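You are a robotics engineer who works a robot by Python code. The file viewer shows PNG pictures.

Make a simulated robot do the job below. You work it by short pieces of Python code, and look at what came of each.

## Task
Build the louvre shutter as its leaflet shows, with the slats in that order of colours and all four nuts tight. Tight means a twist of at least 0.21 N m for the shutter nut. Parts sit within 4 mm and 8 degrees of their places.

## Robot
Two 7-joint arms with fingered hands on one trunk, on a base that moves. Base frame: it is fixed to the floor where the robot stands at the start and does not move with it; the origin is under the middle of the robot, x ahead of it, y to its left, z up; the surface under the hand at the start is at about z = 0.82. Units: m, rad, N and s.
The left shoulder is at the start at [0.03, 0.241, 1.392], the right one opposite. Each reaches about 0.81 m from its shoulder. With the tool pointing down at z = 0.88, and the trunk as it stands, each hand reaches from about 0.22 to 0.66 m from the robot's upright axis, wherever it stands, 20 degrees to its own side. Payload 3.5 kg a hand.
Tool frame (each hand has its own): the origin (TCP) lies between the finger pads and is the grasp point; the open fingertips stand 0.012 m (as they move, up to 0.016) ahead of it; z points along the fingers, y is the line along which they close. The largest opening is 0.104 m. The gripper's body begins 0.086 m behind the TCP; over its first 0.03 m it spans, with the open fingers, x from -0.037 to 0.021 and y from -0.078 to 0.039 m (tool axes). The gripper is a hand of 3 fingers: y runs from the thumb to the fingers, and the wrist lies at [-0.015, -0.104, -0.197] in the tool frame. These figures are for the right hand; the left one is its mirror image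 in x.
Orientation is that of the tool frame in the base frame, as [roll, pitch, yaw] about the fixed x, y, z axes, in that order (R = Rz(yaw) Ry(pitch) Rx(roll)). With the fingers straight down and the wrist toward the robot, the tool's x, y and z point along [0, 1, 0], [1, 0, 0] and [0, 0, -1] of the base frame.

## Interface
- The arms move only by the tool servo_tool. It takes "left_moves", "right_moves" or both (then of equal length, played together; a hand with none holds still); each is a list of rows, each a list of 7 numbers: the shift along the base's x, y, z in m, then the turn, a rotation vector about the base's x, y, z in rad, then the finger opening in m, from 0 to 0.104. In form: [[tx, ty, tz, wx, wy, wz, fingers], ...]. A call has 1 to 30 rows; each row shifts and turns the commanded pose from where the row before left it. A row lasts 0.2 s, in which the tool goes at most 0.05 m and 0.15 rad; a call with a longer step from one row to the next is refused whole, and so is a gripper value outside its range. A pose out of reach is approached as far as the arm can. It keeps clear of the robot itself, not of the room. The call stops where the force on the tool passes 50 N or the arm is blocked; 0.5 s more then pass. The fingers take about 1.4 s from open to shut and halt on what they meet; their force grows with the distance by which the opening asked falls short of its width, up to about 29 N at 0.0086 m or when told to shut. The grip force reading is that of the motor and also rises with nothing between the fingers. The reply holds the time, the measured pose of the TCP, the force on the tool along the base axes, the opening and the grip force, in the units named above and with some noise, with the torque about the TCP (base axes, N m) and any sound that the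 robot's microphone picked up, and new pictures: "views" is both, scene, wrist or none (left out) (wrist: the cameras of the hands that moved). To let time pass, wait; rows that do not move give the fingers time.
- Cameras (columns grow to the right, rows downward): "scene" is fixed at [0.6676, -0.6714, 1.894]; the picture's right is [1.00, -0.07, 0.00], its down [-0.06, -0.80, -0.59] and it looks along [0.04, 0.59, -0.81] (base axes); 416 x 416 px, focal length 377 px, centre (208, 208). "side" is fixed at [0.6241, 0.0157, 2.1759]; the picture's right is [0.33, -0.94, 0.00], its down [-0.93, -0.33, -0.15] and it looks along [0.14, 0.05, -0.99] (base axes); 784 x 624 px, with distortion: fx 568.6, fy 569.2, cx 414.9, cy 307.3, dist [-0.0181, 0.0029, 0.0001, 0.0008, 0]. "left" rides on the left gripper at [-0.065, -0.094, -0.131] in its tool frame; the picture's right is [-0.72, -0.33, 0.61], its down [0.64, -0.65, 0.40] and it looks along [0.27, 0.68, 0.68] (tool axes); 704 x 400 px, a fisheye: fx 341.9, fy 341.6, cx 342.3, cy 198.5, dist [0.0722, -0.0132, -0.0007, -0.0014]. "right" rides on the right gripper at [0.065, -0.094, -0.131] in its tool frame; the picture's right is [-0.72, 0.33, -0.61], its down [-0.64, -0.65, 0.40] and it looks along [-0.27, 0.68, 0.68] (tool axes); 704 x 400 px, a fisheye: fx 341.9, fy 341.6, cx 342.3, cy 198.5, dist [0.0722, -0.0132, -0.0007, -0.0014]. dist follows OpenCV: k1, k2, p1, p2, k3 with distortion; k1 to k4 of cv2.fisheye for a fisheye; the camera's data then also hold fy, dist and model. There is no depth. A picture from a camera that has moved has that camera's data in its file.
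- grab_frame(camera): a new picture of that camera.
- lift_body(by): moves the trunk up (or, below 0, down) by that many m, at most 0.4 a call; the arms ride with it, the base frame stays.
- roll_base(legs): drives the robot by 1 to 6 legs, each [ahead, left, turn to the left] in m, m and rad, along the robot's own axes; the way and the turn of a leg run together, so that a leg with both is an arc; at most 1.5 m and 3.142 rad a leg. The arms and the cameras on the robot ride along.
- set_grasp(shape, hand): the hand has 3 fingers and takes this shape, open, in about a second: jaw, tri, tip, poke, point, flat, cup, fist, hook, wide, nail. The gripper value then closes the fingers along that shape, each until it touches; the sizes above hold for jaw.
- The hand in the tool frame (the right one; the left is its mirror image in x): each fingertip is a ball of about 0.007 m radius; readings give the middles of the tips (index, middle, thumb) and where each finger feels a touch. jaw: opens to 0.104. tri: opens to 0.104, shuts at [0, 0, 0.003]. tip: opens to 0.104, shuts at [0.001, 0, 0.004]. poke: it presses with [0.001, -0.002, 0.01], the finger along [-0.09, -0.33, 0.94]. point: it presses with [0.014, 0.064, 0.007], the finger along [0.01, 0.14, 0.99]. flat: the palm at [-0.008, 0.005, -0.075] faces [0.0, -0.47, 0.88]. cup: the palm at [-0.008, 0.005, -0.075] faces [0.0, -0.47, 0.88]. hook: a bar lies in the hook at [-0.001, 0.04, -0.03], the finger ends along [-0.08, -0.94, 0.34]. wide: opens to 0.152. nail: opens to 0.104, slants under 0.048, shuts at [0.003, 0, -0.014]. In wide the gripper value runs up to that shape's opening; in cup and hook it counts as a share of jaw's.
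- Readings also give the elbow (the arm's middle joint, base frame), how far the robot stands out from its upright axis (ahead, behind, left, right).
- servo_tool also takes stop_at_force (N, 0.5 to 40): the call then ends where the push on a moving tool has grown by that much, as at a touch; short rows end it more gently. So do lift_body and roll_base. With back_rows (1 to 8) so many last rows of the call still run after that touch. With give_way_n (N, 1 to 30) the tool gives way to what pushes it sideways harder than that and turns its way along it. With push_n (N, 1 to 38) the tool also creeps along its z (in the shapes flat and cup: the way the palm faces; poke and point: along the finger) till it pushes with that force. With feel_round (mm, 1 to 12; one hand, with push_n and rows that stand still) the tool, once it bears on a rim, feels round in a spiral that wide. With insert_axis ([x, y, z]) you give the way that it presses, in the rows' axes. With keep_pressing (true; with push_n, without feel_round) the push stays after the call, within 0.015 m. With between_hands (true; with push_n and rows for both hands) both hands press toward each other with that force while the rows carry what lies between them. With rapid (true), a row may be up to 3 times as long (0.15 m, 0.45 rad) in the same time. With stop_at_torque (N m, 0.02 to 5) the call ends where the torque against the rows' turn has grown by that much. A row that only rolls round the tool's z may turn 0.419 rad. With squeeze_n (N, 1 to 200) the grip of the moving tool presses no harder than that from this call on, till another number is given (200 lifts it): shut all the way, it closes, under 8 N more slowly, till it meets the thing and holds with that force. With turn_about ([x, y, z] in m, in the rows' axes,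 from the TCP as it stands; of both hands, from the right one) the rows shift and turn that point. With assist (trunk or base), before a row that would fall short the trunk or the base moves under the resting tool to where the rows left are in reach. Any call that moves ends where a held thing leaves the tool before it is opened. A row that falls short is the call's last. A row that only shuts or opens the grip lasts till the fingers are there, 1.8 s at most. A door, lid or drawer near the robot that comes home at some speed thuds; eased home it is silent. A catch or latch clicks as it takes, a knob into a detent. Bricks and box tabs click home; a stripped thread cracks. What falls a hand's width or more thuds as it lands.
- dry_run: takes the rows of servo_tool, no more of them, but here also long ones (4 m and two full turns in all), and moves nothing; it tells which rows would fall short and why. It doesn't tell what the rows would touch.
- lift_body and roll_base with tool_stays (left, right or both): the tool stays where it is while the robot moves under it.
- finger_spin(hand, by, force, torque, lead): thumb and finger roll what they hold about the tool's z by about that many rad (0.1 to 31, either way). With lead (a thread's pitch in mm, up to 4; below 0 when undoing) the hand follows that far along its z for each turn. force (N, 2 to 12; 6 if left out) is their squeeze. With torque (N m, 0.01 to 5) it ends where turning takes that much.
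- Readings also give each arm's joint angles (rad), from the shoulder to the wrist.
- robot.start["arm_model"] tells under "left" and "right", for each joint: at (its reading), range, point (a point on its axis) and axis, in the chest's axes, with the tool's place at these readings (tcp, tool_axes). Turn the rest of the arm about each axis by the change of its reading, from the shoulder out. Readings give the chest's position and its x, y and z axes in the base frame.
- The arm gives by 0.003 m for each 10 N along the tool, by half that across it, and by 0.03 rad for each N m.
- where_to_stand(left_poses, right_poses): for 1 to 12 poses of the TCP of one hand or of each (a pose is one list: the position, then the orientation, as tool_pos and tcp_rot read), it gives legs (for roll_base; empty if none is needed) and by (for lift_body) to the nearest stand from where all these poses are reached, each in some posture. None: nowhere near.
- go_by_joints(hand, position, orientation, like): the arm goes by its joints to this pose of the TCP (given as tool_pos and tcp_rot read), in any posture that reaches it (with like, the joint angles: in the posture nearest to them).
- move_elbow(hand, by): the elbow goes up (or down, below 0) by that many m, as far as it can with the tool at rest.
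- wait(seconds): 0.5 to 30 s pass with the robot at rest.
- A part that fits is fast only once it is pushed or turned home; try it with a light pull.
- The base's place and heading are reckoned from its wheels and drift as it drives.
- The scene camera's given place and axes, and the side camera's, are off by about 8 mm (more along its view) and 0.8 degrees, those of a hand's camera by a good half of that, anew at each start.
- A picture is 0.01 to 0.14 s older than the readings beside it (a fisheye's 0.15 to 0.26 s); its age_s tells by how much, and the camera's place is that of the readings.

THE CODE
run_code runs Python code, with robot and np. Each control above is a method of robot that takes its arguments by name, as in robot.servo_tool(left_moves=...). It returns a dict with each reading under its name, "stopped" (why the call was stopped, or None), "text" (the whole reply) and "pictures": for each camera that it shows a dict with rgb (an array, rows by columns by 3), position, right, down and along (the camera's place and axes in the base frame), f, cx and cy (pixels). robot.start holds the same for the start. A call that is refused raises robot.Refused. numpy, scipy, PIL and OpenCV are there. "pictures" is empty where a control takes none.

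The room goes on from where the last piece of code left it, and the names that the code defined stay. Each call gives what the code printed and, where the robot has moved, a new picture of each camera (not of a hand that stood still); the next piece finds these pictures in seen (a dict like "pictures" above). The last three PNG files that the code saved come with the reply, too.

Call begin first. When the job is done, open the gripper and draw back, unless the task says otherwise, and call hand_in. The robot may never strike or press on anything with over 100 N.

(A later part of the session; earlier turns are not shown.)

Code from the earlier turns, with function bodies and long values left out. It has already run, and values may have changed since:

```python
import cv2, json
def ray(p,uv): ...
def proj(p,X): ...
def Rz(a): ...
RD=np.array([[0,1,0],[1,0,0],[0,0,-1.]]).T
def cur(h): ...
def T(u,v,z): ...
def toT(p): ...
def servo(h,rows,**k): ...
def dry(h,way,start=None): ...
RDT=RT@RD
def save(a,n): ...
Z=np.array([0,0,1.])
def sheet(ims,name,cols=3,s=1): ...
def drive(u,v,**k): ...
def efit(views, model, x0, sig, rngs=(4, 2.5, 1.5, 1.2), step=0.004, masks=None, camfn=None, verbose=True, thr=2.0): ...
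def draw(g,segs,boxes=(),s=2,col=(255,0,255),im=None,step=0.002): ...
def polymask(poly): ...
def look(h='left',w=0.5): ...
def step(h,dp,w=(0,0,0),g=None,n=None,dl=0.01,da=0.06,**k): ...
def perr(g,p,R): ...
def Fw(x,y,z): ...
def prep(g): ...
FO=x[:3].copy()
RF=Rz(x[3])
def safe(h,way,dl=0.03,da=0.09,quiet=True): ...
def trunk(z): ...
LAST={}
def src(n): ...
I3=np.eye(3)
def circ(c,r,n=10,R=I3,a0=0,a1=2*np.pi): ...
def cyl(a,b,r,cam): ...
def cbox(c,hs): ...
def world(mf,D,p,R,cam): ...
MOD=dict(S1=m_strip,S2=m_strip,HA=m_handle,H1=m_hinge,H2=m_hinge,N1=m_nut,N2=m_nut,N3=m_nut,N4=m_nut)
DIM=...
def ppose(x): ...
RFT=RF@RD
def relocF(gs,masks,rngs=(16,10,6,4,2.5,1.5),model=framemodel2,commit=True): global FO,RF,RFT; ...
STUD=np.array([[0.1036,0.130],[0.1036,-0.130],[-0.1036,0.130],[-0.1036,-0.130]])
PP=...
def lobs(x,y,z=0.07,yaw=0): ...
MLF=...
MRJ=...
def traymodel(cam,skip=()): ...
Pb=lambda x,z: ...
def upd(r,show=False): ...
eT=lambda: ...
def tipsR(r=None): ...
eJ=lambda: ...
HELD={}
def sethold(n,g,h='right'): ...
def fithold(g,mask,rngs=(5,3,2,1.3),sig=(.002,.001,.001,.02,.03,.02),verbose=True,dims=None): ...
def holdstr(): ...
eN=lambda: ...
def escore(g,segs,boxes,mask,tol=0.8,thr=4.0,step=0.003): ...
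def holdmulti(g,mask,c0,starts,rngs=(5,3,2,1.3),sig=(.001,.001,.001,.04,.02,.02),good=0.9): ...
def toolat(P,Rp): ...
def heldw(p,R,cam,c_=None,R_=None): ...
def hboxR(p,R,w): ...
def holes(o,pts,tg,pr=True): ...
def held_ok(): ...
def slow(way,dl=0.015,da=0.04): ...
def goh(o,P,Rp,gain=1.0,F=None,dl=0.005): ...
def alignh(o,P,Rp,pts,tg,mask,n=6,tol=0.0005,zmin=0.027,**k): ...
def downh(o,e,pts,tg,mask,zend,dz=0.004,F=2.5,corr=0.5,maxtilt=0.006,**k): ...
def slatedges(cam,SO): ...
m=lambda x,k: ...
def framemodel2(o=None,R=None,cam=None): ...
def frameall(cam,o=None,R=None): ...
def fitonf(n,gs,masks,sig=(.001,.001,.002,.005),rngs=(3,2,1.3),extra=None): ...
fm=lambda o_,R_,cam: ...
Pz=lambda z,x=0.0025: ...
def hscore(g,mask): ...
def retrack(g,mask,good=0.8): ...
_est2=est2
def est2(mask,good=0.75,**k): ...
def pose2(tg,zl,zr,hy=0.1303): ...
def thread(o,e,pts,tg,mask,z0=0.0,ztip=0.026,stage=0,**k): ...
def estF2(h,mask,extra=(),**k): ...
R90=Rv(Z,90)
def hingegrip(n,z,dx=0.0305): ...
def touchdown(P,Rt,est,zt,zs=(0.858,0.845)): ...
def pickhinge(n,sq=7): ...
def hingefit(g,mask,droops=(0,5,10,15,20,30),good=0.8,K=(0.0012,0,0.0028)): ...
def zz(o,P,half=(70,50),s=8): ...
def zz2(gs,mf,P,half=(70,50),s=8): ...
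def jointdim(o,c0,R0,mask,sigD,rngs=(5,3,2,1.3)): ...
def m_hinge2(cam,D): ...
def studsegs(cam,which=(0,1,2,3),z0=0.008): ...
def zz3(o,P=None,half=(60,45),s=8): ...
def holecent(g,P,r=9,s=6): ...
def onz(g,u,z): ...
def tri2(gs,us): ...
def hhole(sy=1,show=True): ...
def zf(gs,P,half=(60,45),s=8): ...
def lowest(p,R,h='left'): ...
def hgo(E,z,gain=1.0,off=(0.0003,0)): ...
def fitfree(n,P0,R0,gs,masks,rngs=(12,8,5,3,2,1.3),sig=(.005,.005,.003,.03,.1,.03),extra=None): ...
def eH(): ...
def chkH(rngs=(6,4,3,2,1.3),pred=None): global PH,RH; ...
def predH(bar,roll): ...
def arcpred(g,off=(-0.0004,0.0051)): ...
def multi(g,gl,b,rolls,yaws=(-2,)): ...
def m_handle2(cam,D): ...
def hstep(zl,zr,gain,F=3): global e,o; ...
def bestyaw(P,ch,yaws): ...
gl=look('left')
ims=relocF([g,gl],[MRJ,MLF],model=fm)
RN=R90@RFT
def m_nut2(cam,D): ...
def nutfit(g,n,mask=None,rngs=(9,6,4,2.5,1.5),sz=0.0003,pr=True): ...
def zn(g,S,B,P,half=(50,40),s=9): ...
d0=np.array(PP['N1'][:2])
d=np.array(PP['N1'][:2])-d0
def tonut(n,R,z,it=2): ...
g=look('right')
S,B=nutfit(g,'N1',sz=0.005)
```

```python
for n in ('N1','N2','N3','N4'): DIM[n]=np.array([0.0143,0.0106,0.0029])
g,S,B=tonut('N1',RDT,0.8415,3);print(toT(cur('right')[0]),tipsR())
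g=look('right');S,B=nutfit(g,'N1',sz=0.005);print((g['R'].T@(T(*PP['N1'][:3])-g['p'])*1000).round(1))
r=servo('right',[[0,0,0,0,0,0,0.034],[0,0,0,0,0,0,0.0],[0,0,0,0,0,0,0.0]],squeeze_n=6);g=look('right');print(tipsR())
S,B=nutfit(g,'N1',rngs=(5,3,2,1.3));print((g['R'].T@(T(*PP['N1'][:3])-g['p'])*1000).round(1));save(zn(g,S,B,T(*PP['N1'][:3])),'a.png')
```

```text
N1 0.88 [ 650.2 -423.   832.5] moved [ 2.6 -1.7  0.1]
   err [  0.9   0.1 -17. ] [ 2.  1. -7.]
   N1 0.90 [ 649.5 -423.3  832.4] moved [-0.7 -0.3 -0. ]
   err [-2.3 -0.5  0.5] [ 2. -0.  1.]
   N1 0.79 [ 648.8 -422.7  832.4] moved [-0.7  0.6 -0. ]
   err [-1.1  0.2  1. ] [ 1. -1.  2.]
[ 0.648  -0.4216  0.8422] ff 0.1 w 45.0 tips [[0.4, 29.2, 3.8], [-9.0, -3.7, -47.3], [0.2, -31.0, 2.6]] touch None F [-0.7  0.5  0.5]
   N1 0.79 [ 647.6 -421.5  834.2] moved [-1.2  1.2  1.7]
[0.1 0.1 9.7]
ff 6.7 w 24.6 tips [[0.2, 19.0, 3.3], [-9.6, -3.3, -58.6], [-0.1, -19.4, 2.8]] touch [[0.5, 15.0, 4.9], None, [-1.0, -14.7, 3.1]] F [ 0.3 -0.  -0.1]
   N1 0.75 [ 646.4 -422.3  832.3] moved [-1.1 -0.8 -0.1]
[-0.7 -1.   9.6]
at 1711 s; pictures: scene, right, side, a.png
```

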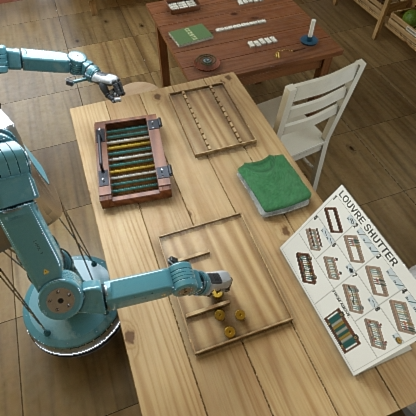

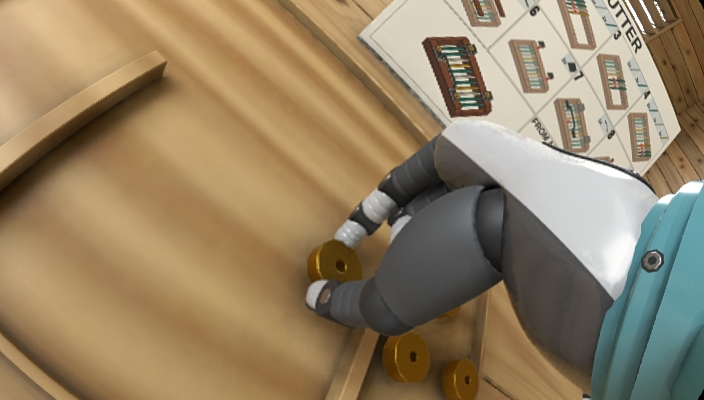

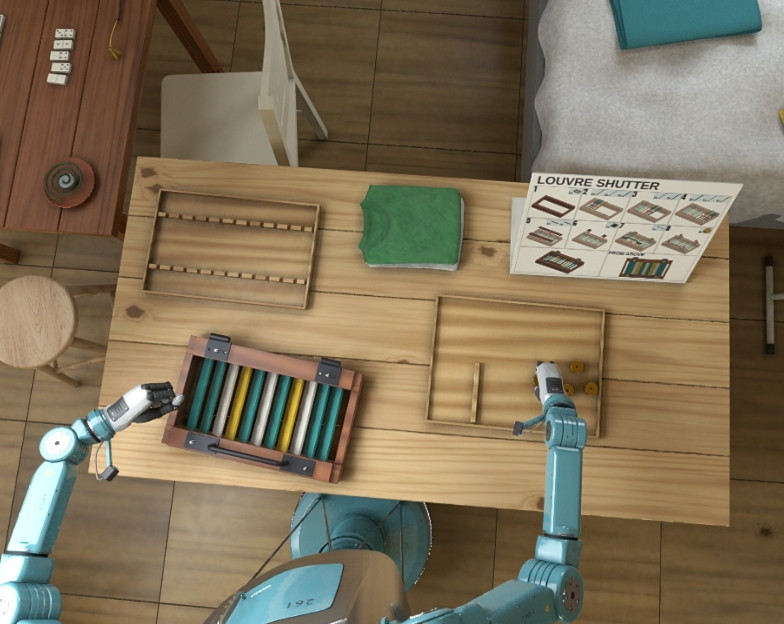

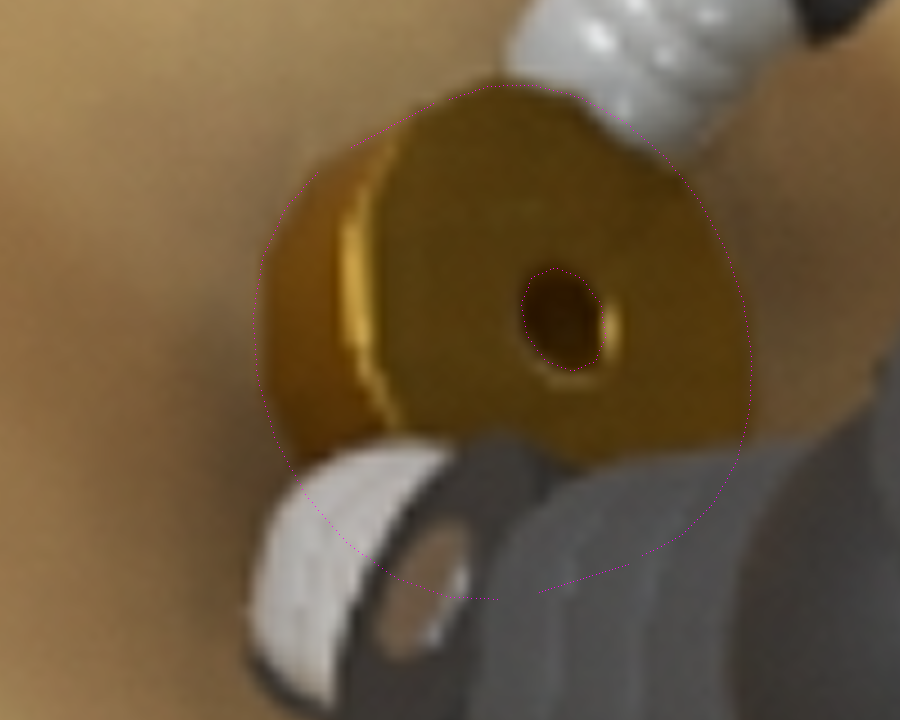

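```python
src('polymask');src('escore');print(MRJ.dtype,MRJ.shape,MRJ[300,600],MRJ[50,50])
HELD.clear();sethold('N1',g);HELD['R']=RD.T.copy();PP.pop('N1')
step('right',[0,0,0.012],dl=0.003);g=look('right',1.0);print(tipsR())
save(cv2.resize(g['rgb'][110:400,260:560],None,fx=4,fy=4,interpolation=cv2.INTER_CUBIC),'a.png')
```

```text
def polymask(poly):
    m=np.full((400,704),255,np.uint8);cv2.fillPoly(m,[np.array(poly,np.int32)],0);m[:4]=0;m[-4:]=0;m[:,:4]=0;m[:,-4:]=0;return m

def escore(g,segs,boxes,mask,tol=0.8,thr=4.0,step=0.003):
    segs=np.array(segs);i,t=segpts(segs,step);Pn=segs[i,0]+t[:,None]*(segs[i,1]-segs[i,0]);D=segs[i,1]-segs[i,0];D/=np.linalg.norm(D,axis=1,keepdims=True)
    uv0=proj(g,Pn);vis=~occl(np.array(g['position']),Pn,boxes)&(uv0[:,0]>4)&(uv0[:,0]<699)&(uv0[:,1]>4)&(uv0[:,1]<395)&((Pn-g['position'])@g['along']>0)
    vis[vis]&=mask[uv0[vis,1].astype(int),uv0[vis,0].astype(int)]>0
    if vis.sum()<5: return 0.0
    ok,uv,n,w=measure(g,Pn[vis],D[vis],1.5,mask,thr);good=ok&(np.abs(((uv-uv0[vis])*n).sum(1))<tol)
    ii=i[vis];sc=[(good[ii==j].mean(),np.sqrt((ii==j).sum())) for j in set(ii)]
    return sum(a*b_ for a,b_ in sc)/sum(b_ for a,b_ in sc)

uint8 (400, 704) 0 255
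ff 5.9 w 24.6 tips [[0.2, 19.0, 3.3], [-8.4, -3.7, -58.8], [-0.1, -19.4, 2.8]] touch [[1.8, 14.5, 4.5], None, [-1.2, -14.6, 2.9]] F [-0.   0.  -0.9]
at 1713 s; pictures: scene, right, side, a.png
```

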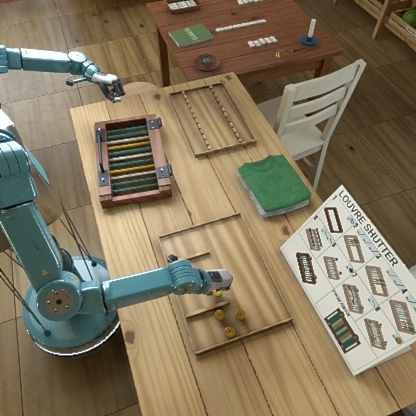

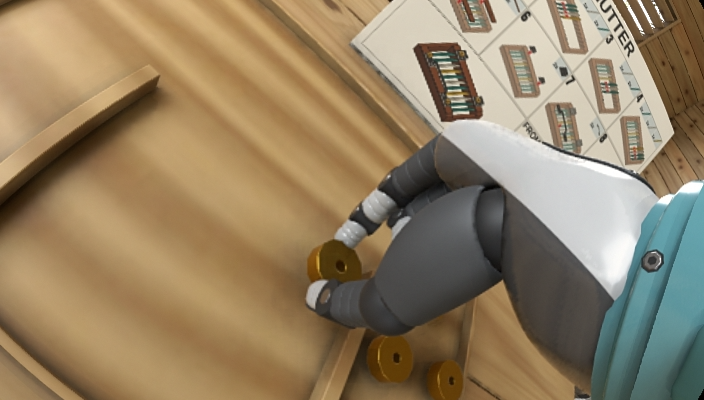

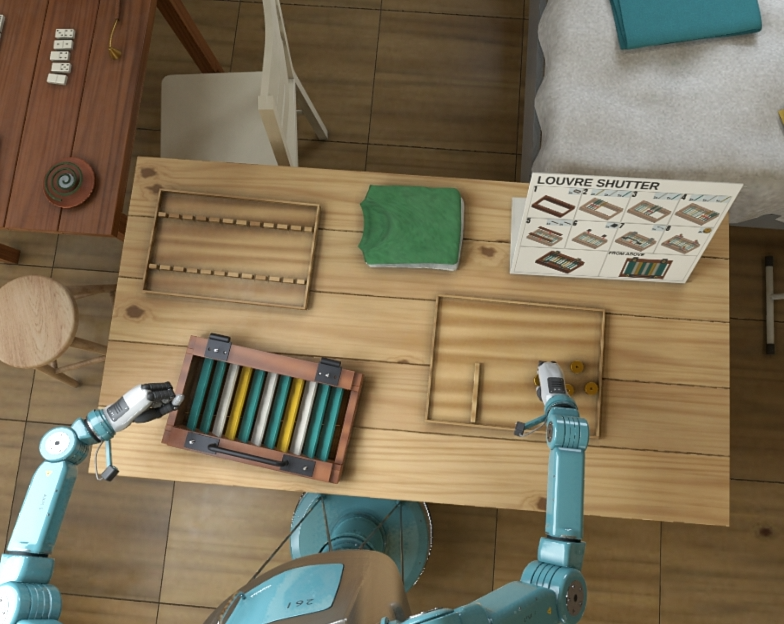

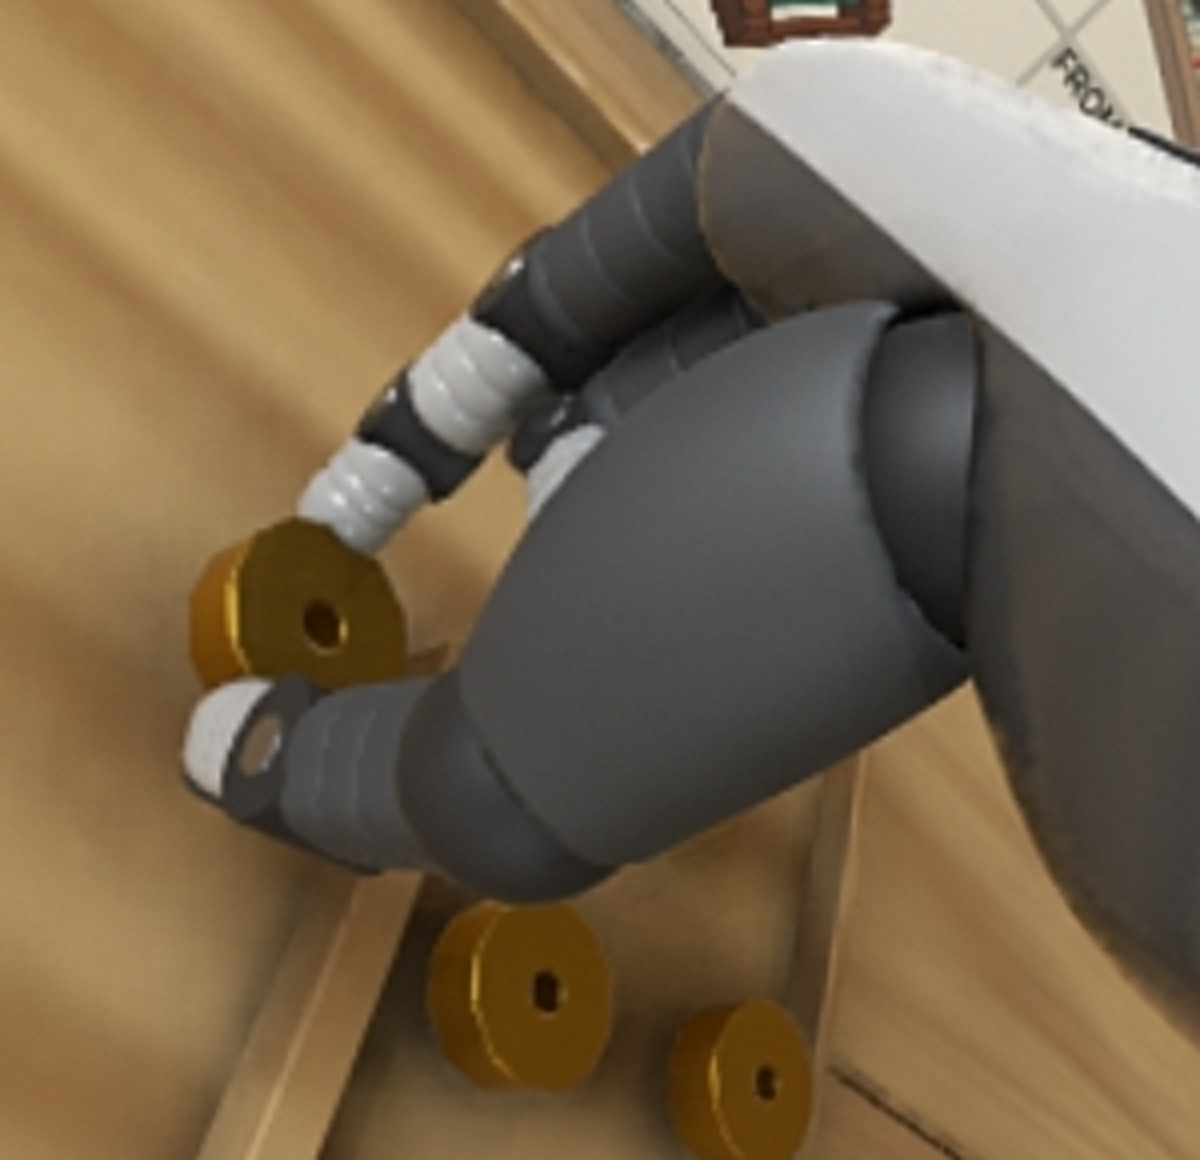

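```python
pts=np.array([(740,60),(800,25),(900,25),(1200,150)]+[]);
MRT=polymask([(440,128),(460,114),(490,115),(560,142),(640,182),(660,192),(704,176),(704,400),(570,400),(548,378),(520,340),(500,290),(460,315),(415,333),(395,340),(372,338),(345,332),(303,310),(302,290),(313,278),(336,276),(362,279),(366,252),(351,245),(331,238),(333,226),(350,208),(372,186),(388,166)])
HELD['R0']=RD.T.copy();HELD['cgood']=HELD['c'].copy();print(holdstr())
im=fithold(g,MRT,sig=(.001,.001,.0007,.03,.05,.001));
safe('left',[lobs(0.04,0.04,0.12),lobs(0.04,0.04,0.095)],dl=0.02)
slow([(T(0.648,-0.42,0.90),RDT),(T(0.64,-0.25,0.94),Rz(np.radians(35))@RDT),(T(0.635,-0.05,0.945),RN),(Fw(0.104,-0.1302,0.07),RN)],dl=0.015,da=0.04)
g=look('right');im=fithold(g,MRT,sig=(.001,.001,.0007,.03,.05,.001));print(tipsR())
STUD[0]=(0.1040,0.1301);STUD[1]=(0.1040,-0.1303)
def estN(rngs=(4,2.5,1.3)): return _est2(MRT,rngs=rngs,sig=(.001,.001,.001,.03,.05,.001))
o=estN((6,4,2.5,1.3));e=holes(o,[(0,0,0)],[STUD[1]]);save(zz3(o,half=(55,45)),'a.png')
```

```text
c [-0.7 -1.   9.6] rot [0. 0. 0.]
efit n 24 med px 0.20 inl 0.92
  held c [-0.9 -0.9  9.8] rot [-0.4  -1.12 -0.  ]
efit n 24 med px 0.23 inl 0.75
  held c [-0.8 -0.4  9.6] rot [-0.73 -1.24  0.  ]
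ff 5.8 w 24.6 tips [[0.2, 19.0, 3.3], [-8.4, -3.7, -58.8], [-0.1, -19.4, 2.8]] touch [[0.7, 14.9, 4.0], None, [-0.9, -13.9, 2.9]] F [ 0.1  0.3 -0.7]
  [0.83 0.37] holes [[-0.3, -0.4, 59.7]] rot [ 0.1 -1.4 89.8] | c [-0.4 -0.8  9. ] rot [-1.07 -0.59  0.01] F [ 0.  -0.  -0.5]
at 1728 s; pictures: scene, right, left, side, a.png
```

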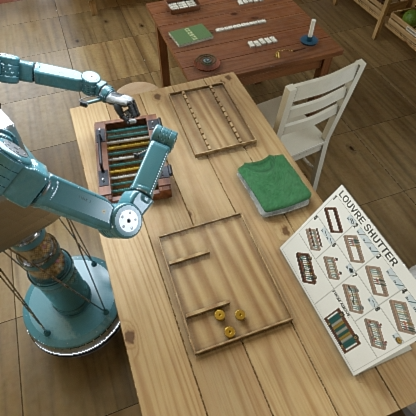

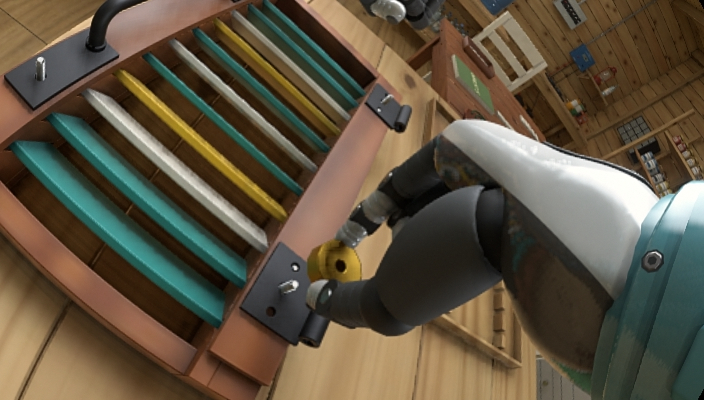

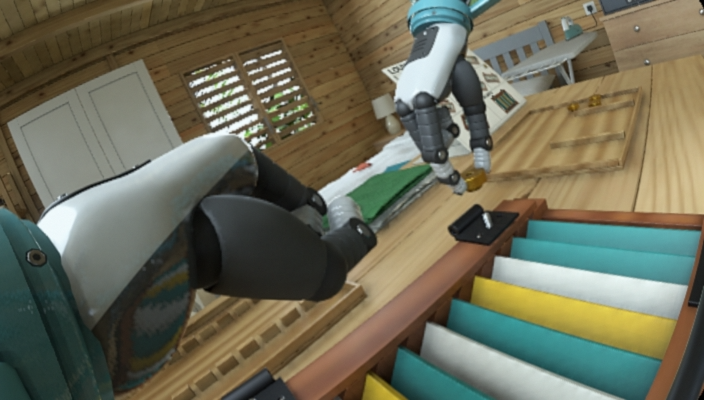

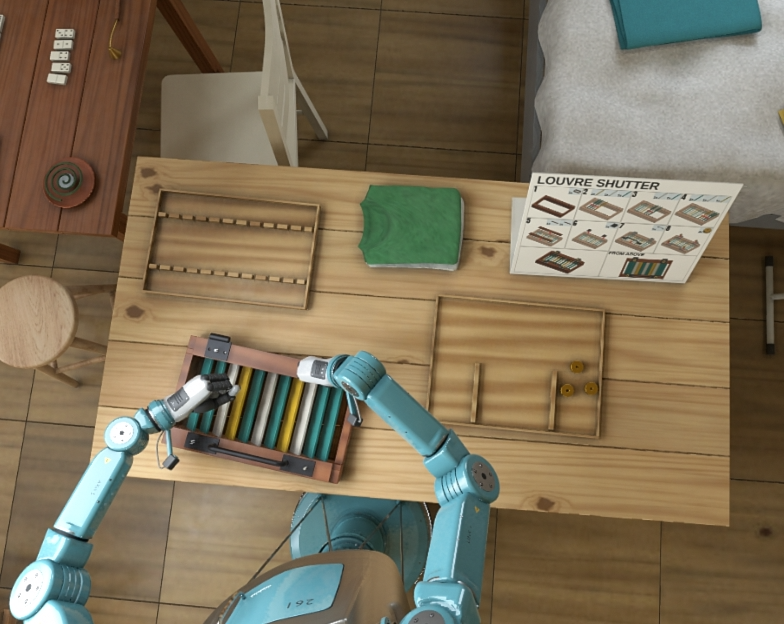

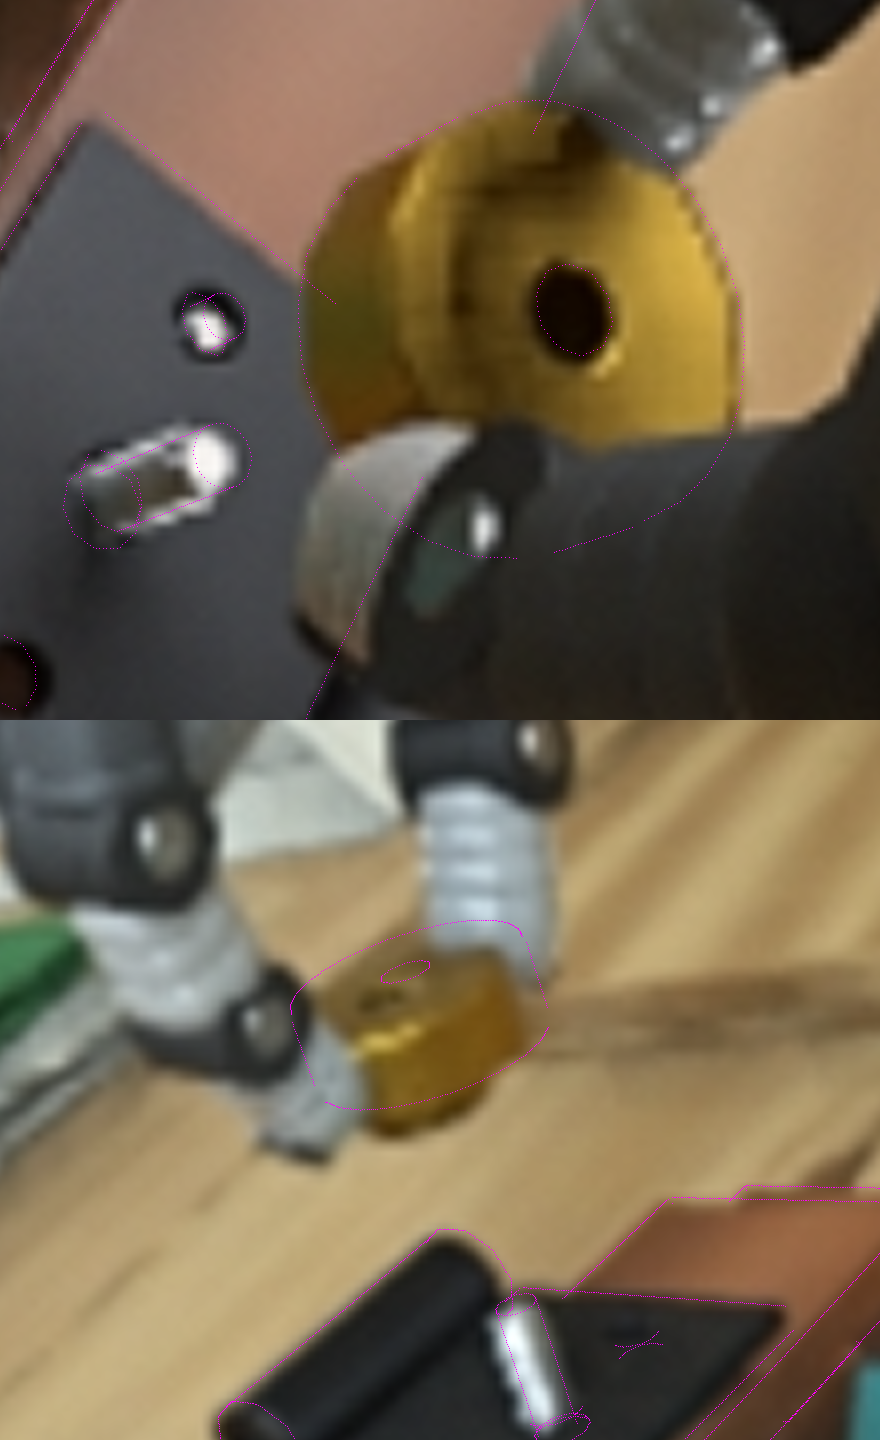

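```python
def m_nut3(cam,D):
    r,H,hr,rc,hc=D[:5];a=np.arctan2(cam[1],cam[0]);S,B=m_nut2(cam,D)
    S=S+circ((0,0,-hc),rc,8,I3,a-1.3,a+1.3)+cyl((0,0,-hc),(0,0,0),rc,cam)
    return S,B+[(np.array([0,0,-hc/2]),Rz(t),np.array([rc*0.66,rc*0.66,hc/2-0.0003])) for t in (0,0.52,1.05)]
MOD['N1']=m_nut3;DIM['N1']=np.array([0.0143,0.0106,0.0029,0.009,0.0045])
g=look('right');gl=look('left');ims=relocF([g,gl],[MRT,MLF],model=fm,rngs=(6,4,2.5,1.5))
def estN(rngs=(4,2.5,1.3),sc=0.001): return _est2(MRT,rngs=rngs,sig=(sc,sc,sc,.03,.05,.001))
goh(o,Fw(*STUD[1],0.040),R90@RF,F=3,dl=0.004)
HELD['c']=np.array([-0.0005,0.0003,0.0105]);o=estN((8,6,4,2.5,1.3),0.0015);e=holes(o,[(0,0,0)],[STUD[1]])
x,cs,mf=jointdim(o,HELD['c'],HELD['R'],MRT,[.0003,.0005,.0002,.002,.002])
save(zz2(cs,mf,o['P']-Z*0.004,(50,42),9),'a.png')
```

```text
efit n 2432 med px 0.34 inl 0.71
[-0.13  0.51  1.89] -0.029 [[-0.8 -0.5 -1.1  1.9 -3.1 -1.6]
 [ 0.8  0.5  0.2 -0.8  4.1  3. ]]
  [0.81 0.32] holes [[-3.0, -0.5, 40.5]] rot [-0.  -1.2 90.2] | c [-0.2 -1.7  8.2] rot [-1.31 -1.68  0.  ] F [ 0.1  0.5 -0.6]
efit n 4513 med px 0.36 inl 0.71
c [ 0.5 -2.3  6.6] cams [ 0.   0.1 -0.1  0.2  0.9  0.9  0.   0.  -0.   0.2  0.  -0.1] D [14.1  10.02  3.13 13.4   0.84] [np.float64(0.93), np.float64(0.26)]
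hole [ 100.3 -131.3   42. ]
at 1731 s; pictures: scene, right, side, a.png
```

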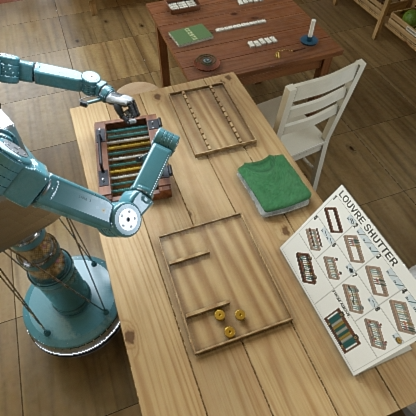

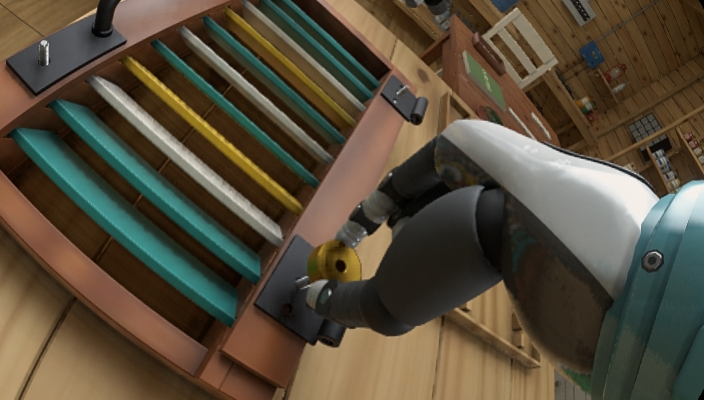

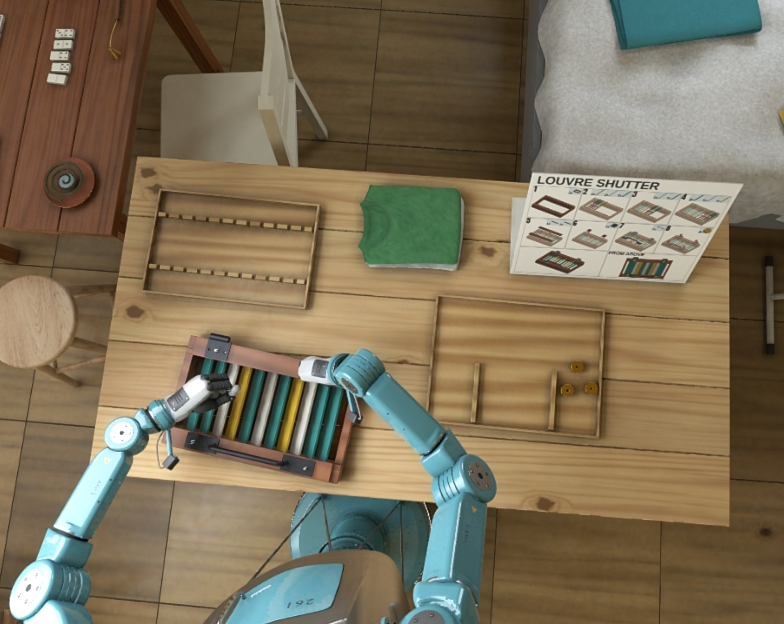

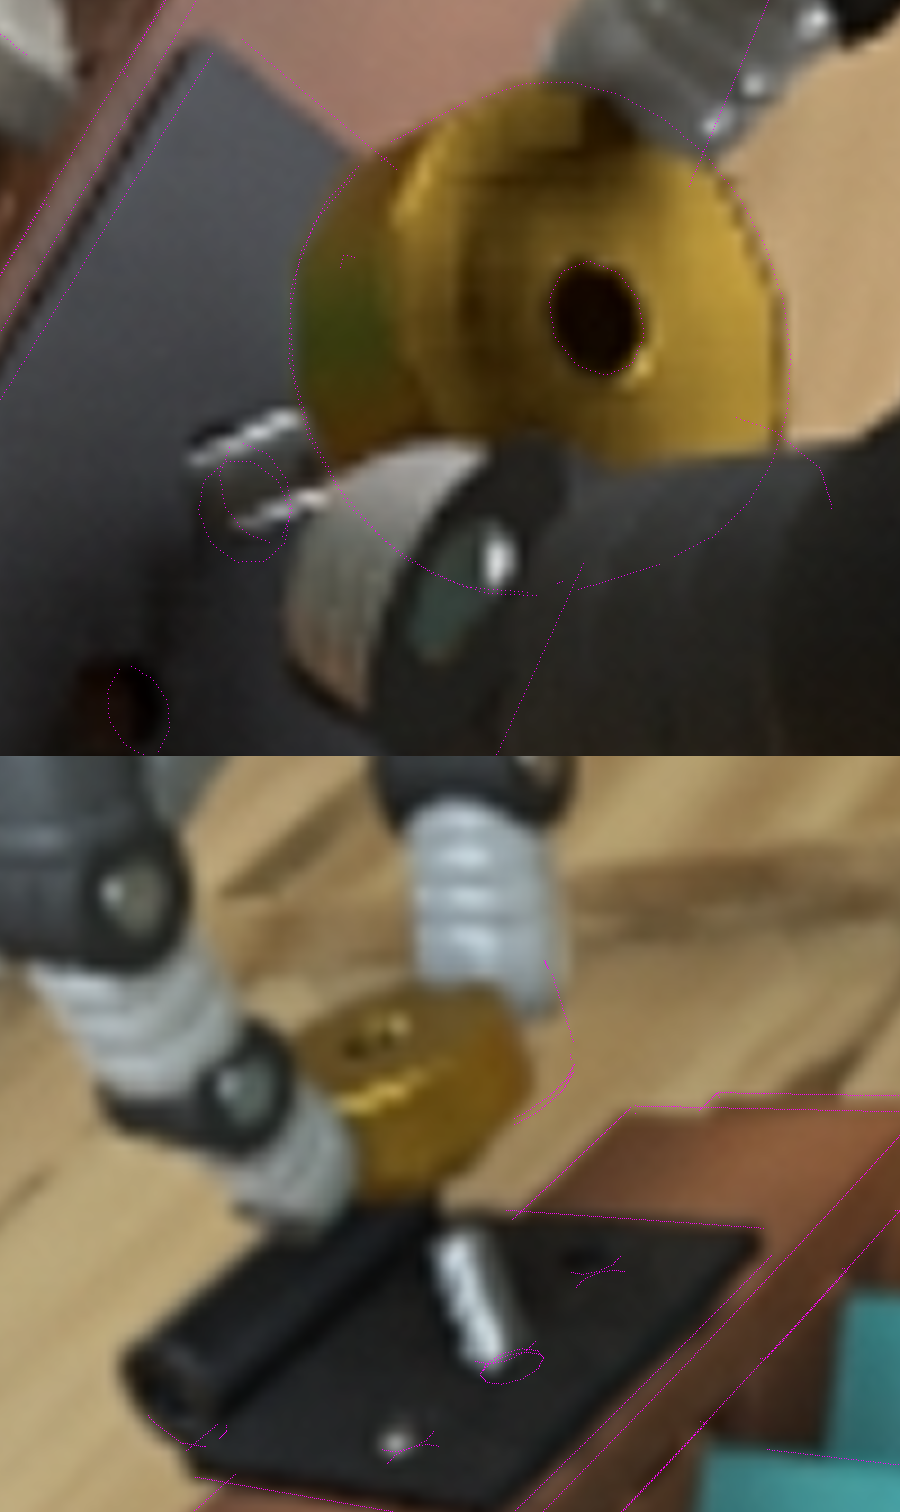

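```python
def crop0(g,P,half): 
    u=proj(g,P[None])[0];return u,np.array([max(0,(u[0]-half[0])),max(0,(u[1]-half[1]))])
def bear(gs,nut,stud,k):
    Am=[];b=[]
    for g_,un,us in zip(gs,nut,stud):
        c=(np.array(g_['position'])-FO)@RF;dn=ray(g_,np.array(un,float))[0]@RF;ds=ray(g_,np.array(us,float))[0]@RF
        D=np.linalg.norm(STUD[k]-c[:2]);an=np.arctan2(dn[1],dn[0]);as_=np.arctan2(ds[1],ds[0])
        Am.append([-np.sin(as_),np.cos(as_)]);b.append(D*np.tan(an-as_))
        print('   bearing %.1f D %.0f lateral %.2f'%(np.degrees(as_),D*1000,b[-1]*1000),'stud vs model %.2f'%(D*1000*np.tan(as_-np.arctan2(*(STUD[k]-c[:2])[::-1]))))
    return np.linalg.solve(Am,b)
P=o['P']-Z*0.004;org=[np.floor(crop0(c_,P,(50,42))[1]*9)/9 for c_ in cs]
px=lambda k,x,y:org[k]+(np.array([x,y-756*k])+0.5)/9-0.5
print(bear(cs,[px(0,598,318),px(1,378,1040)],[px(0,312,453),px(1,466,1248)],1)*1000)
print(tri2(cs,[px(0,598,318),px(1,378,1040)]),tri2(cs,[px(0,225,488),px(1,500,1350)]),tri2(cs,[px(0,115,700),px(1,590,1255)]))
print(RF.T@(cur('right')[0]-FO),RF.T@(o['p']-FO),o['gs'][0]['dx']*1000,o['gs'][1]['dx']*1000)
sheet(o['ims'],'a.png',1)
```

```text
bearing 55.1 D 116 lateral 0.60 stud vs model 1.63
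   bearing -45.9 D 309 lateral 1.60 stud vs model 0.07
[0.5032 1.7735]
(array([ 103.15, -128.46,   49.12]), [np.float64(1.3), np.float64(1.3)]) (array([ 102.52, -130.44,    9.88]), [np.float64(1.5), np.float64(1.5)]) (array([ 101.86, -148.21,   11.26]), [np.float64(1.39), np.float64(1.39)])
[ 0.1023 -0.1301  0.0515] [ 0.1009 -0.129   0.0488] [ 0.2446  0.1885 -0.7901  0.5137 -3.0827 -1.3659] [ 0.7988  0.4838  0.2227 -0.6127  4.851   3.0455]
at 1731 s; pictures: a.png
```

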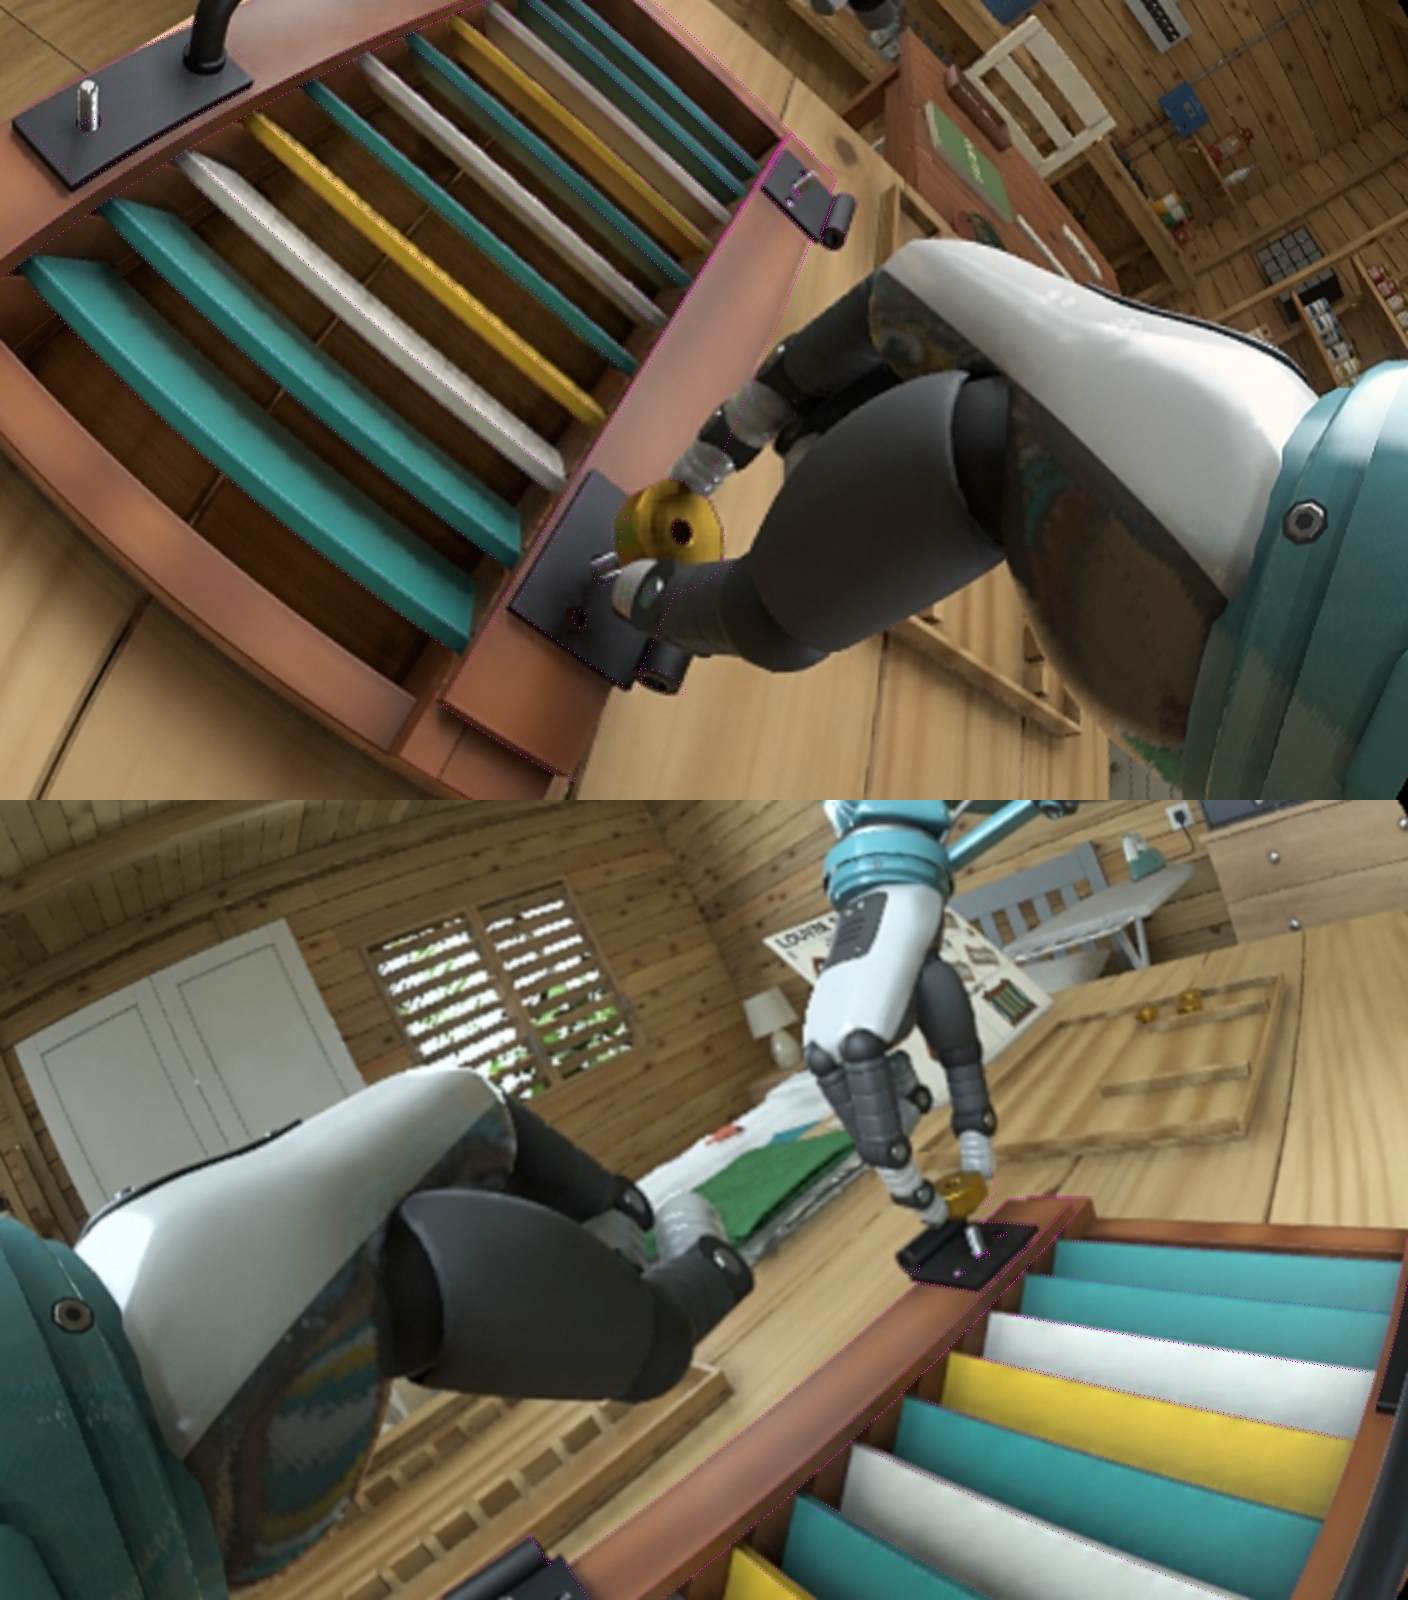

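```python
def nutview(k,half=(44,38),s=10):
    g=estF2('right',MRT);gl=estF2('left',MLF,extra=hboxR(g['p'],g['R'],0.025));gs=[g,gl];ims=[];org=[]
    for g_ in gs:
        u=proj(g_,Fw(*STUD[k],0.028)[None])[0];x0,y0=int(u[0]-half[0]),int(u[1]-half[1]);c=g_['rgb'][y0:y0+2*half[1],x0:x0+2*half[0]]
        im=cv2.resize((255*(c/255.)**0.8).astype(np.uint8),None,fx=s,fy=s,interpolation=cv2.INTER_CUBIC);org.append(np.array([x0,y0]))
        L=(proj(g_,np.array([Fw(*STUD[k],z) for z in np.arange(0.011,0.056,0.001)]))-[x0,y0]+0.5)*s-0.5
        for i,p in enumerate(L): cv2.circle(im,(int(p[0]),int(p[1])),3 if i%5==4 else 1,(255,0,255),-1)
        ims.append(im)
    save(np.vstack(ims),'a.png');print('tcp',(RF.T@(g['p']-FO)*1000).round(1)-np.r_[STUD[k]*1000,0],'kin',(RF.T@(cur('right')[0]-FO)*1000).round(1)-np.r_[STUD[k]*1000,0],'tilt',np.degrees(RF.T@g['R'][:,2])[:2].round(1),tipsR())
    H=2*half[1]*s;LAST['nv']=(gs,lambda j,x,y:org[j]+(np.array([x,y-H*j])+0.5)/s-0.5);return gs
step('right',RF@np.array([-0.0005,-0.0018,-0.005]),dl=0.002,stop_at_force=2);gs=nutview(1)
```

```text
tcp [-1.4 -0.1 46.5] kin [ 0.3 -0.4 46.5] tilt [-1.  -0.9] ff 6.6 w 24.6 tips [[0.2, 19.0, 3.3], [-8.4, -3.7, -58.8], [-0.1, -19.4, 2.8]] touch [[0.9, 14.3, 3.5], None, [-0.9, -12.3, 3.0]] F [-0.2  0.4 -0.9]
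at 1733 s; pictures: scene, right, side, a.png
```

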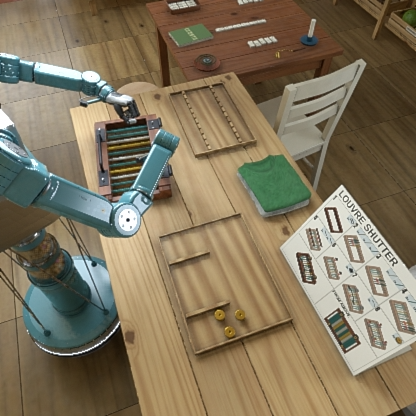

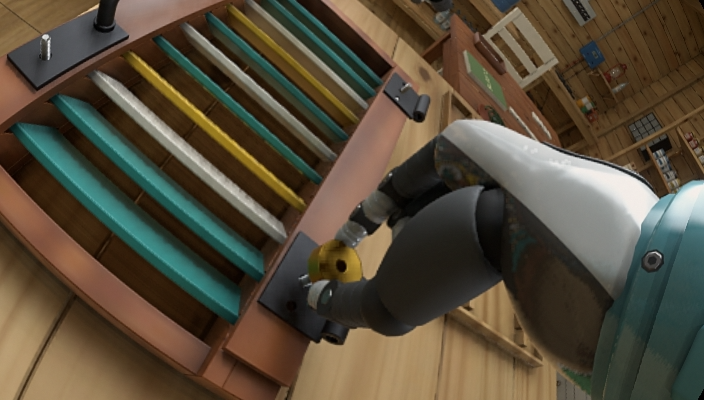

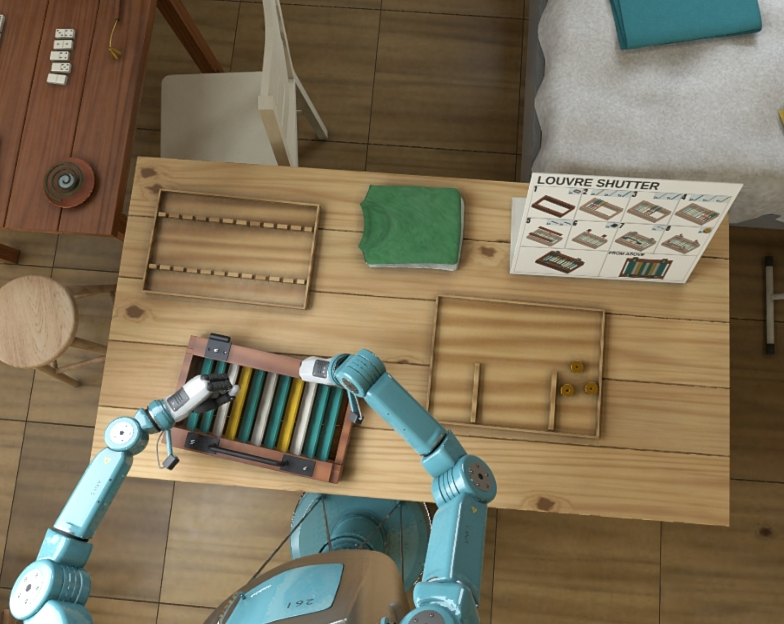

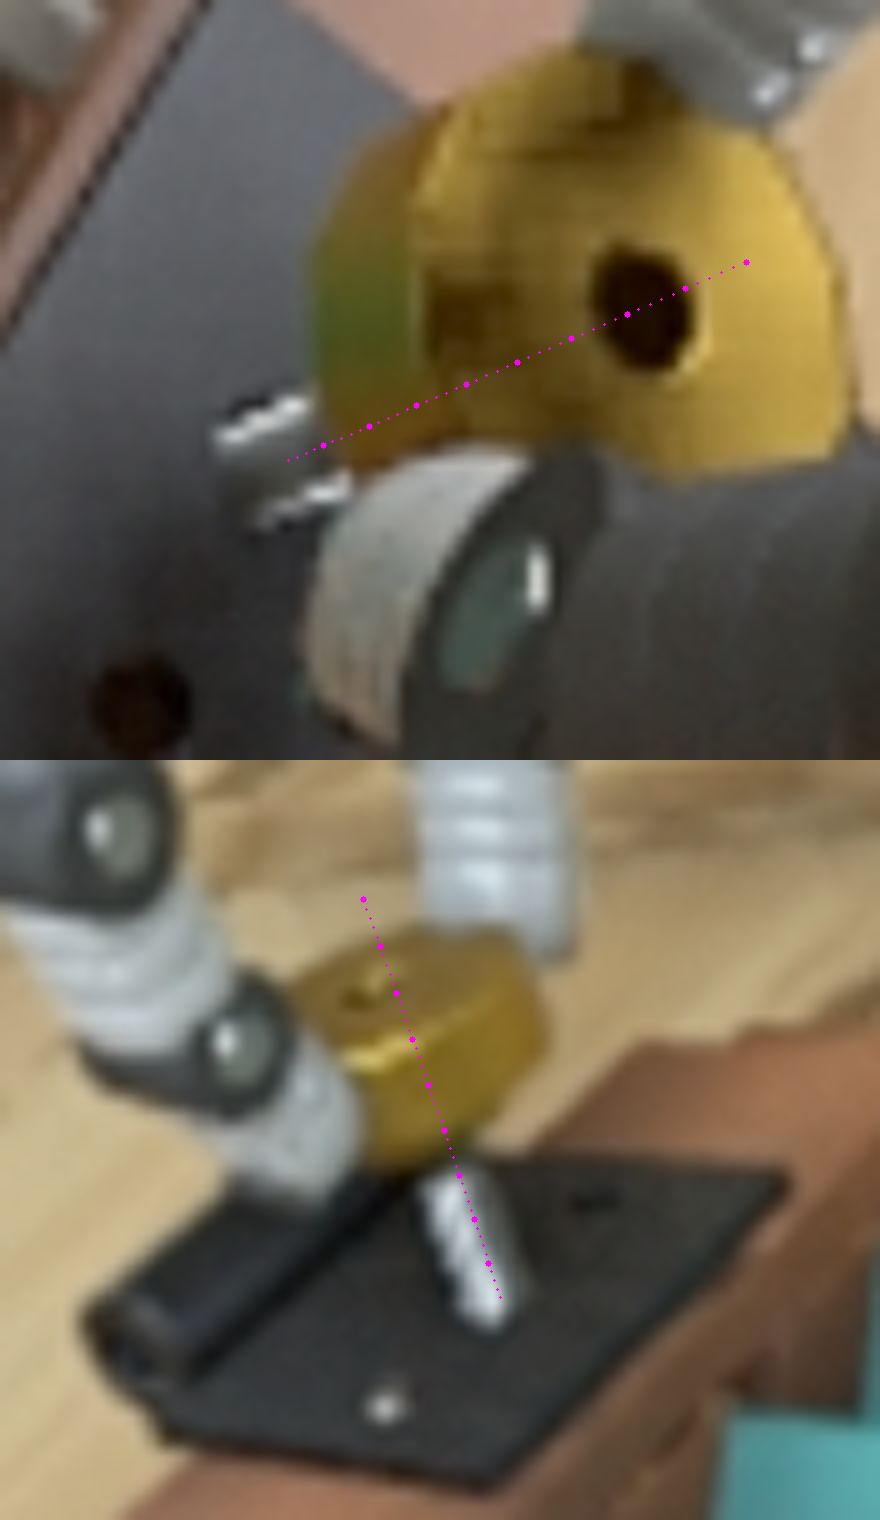

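```python
w=perr(gs[0],gs[0]['p'],RN)[1]
step('right',RF@np.array([-0.0005,-0.0008,-0.002]),w,dl=0.002,stop_at_force=2);gs=nutview(1)
```

```text
tcp [-1.4 -1.  43.5] kin [-0.4 -2.2 43.9] tilt [ 0.1 -0.1] ff 6.5 w 24.7 tips [[0.2, 19.0, 3.3], [-8.4, -3.7, -58.8], [-0.1, -19.4, 2.8]] touch [[0.8, 15.2, 3.8], None, [-1.1, -12.5, 3.4]] F [ 0.3 -0.3 -0.8]
at 1735 s; pictures: scene, side, a.png
```

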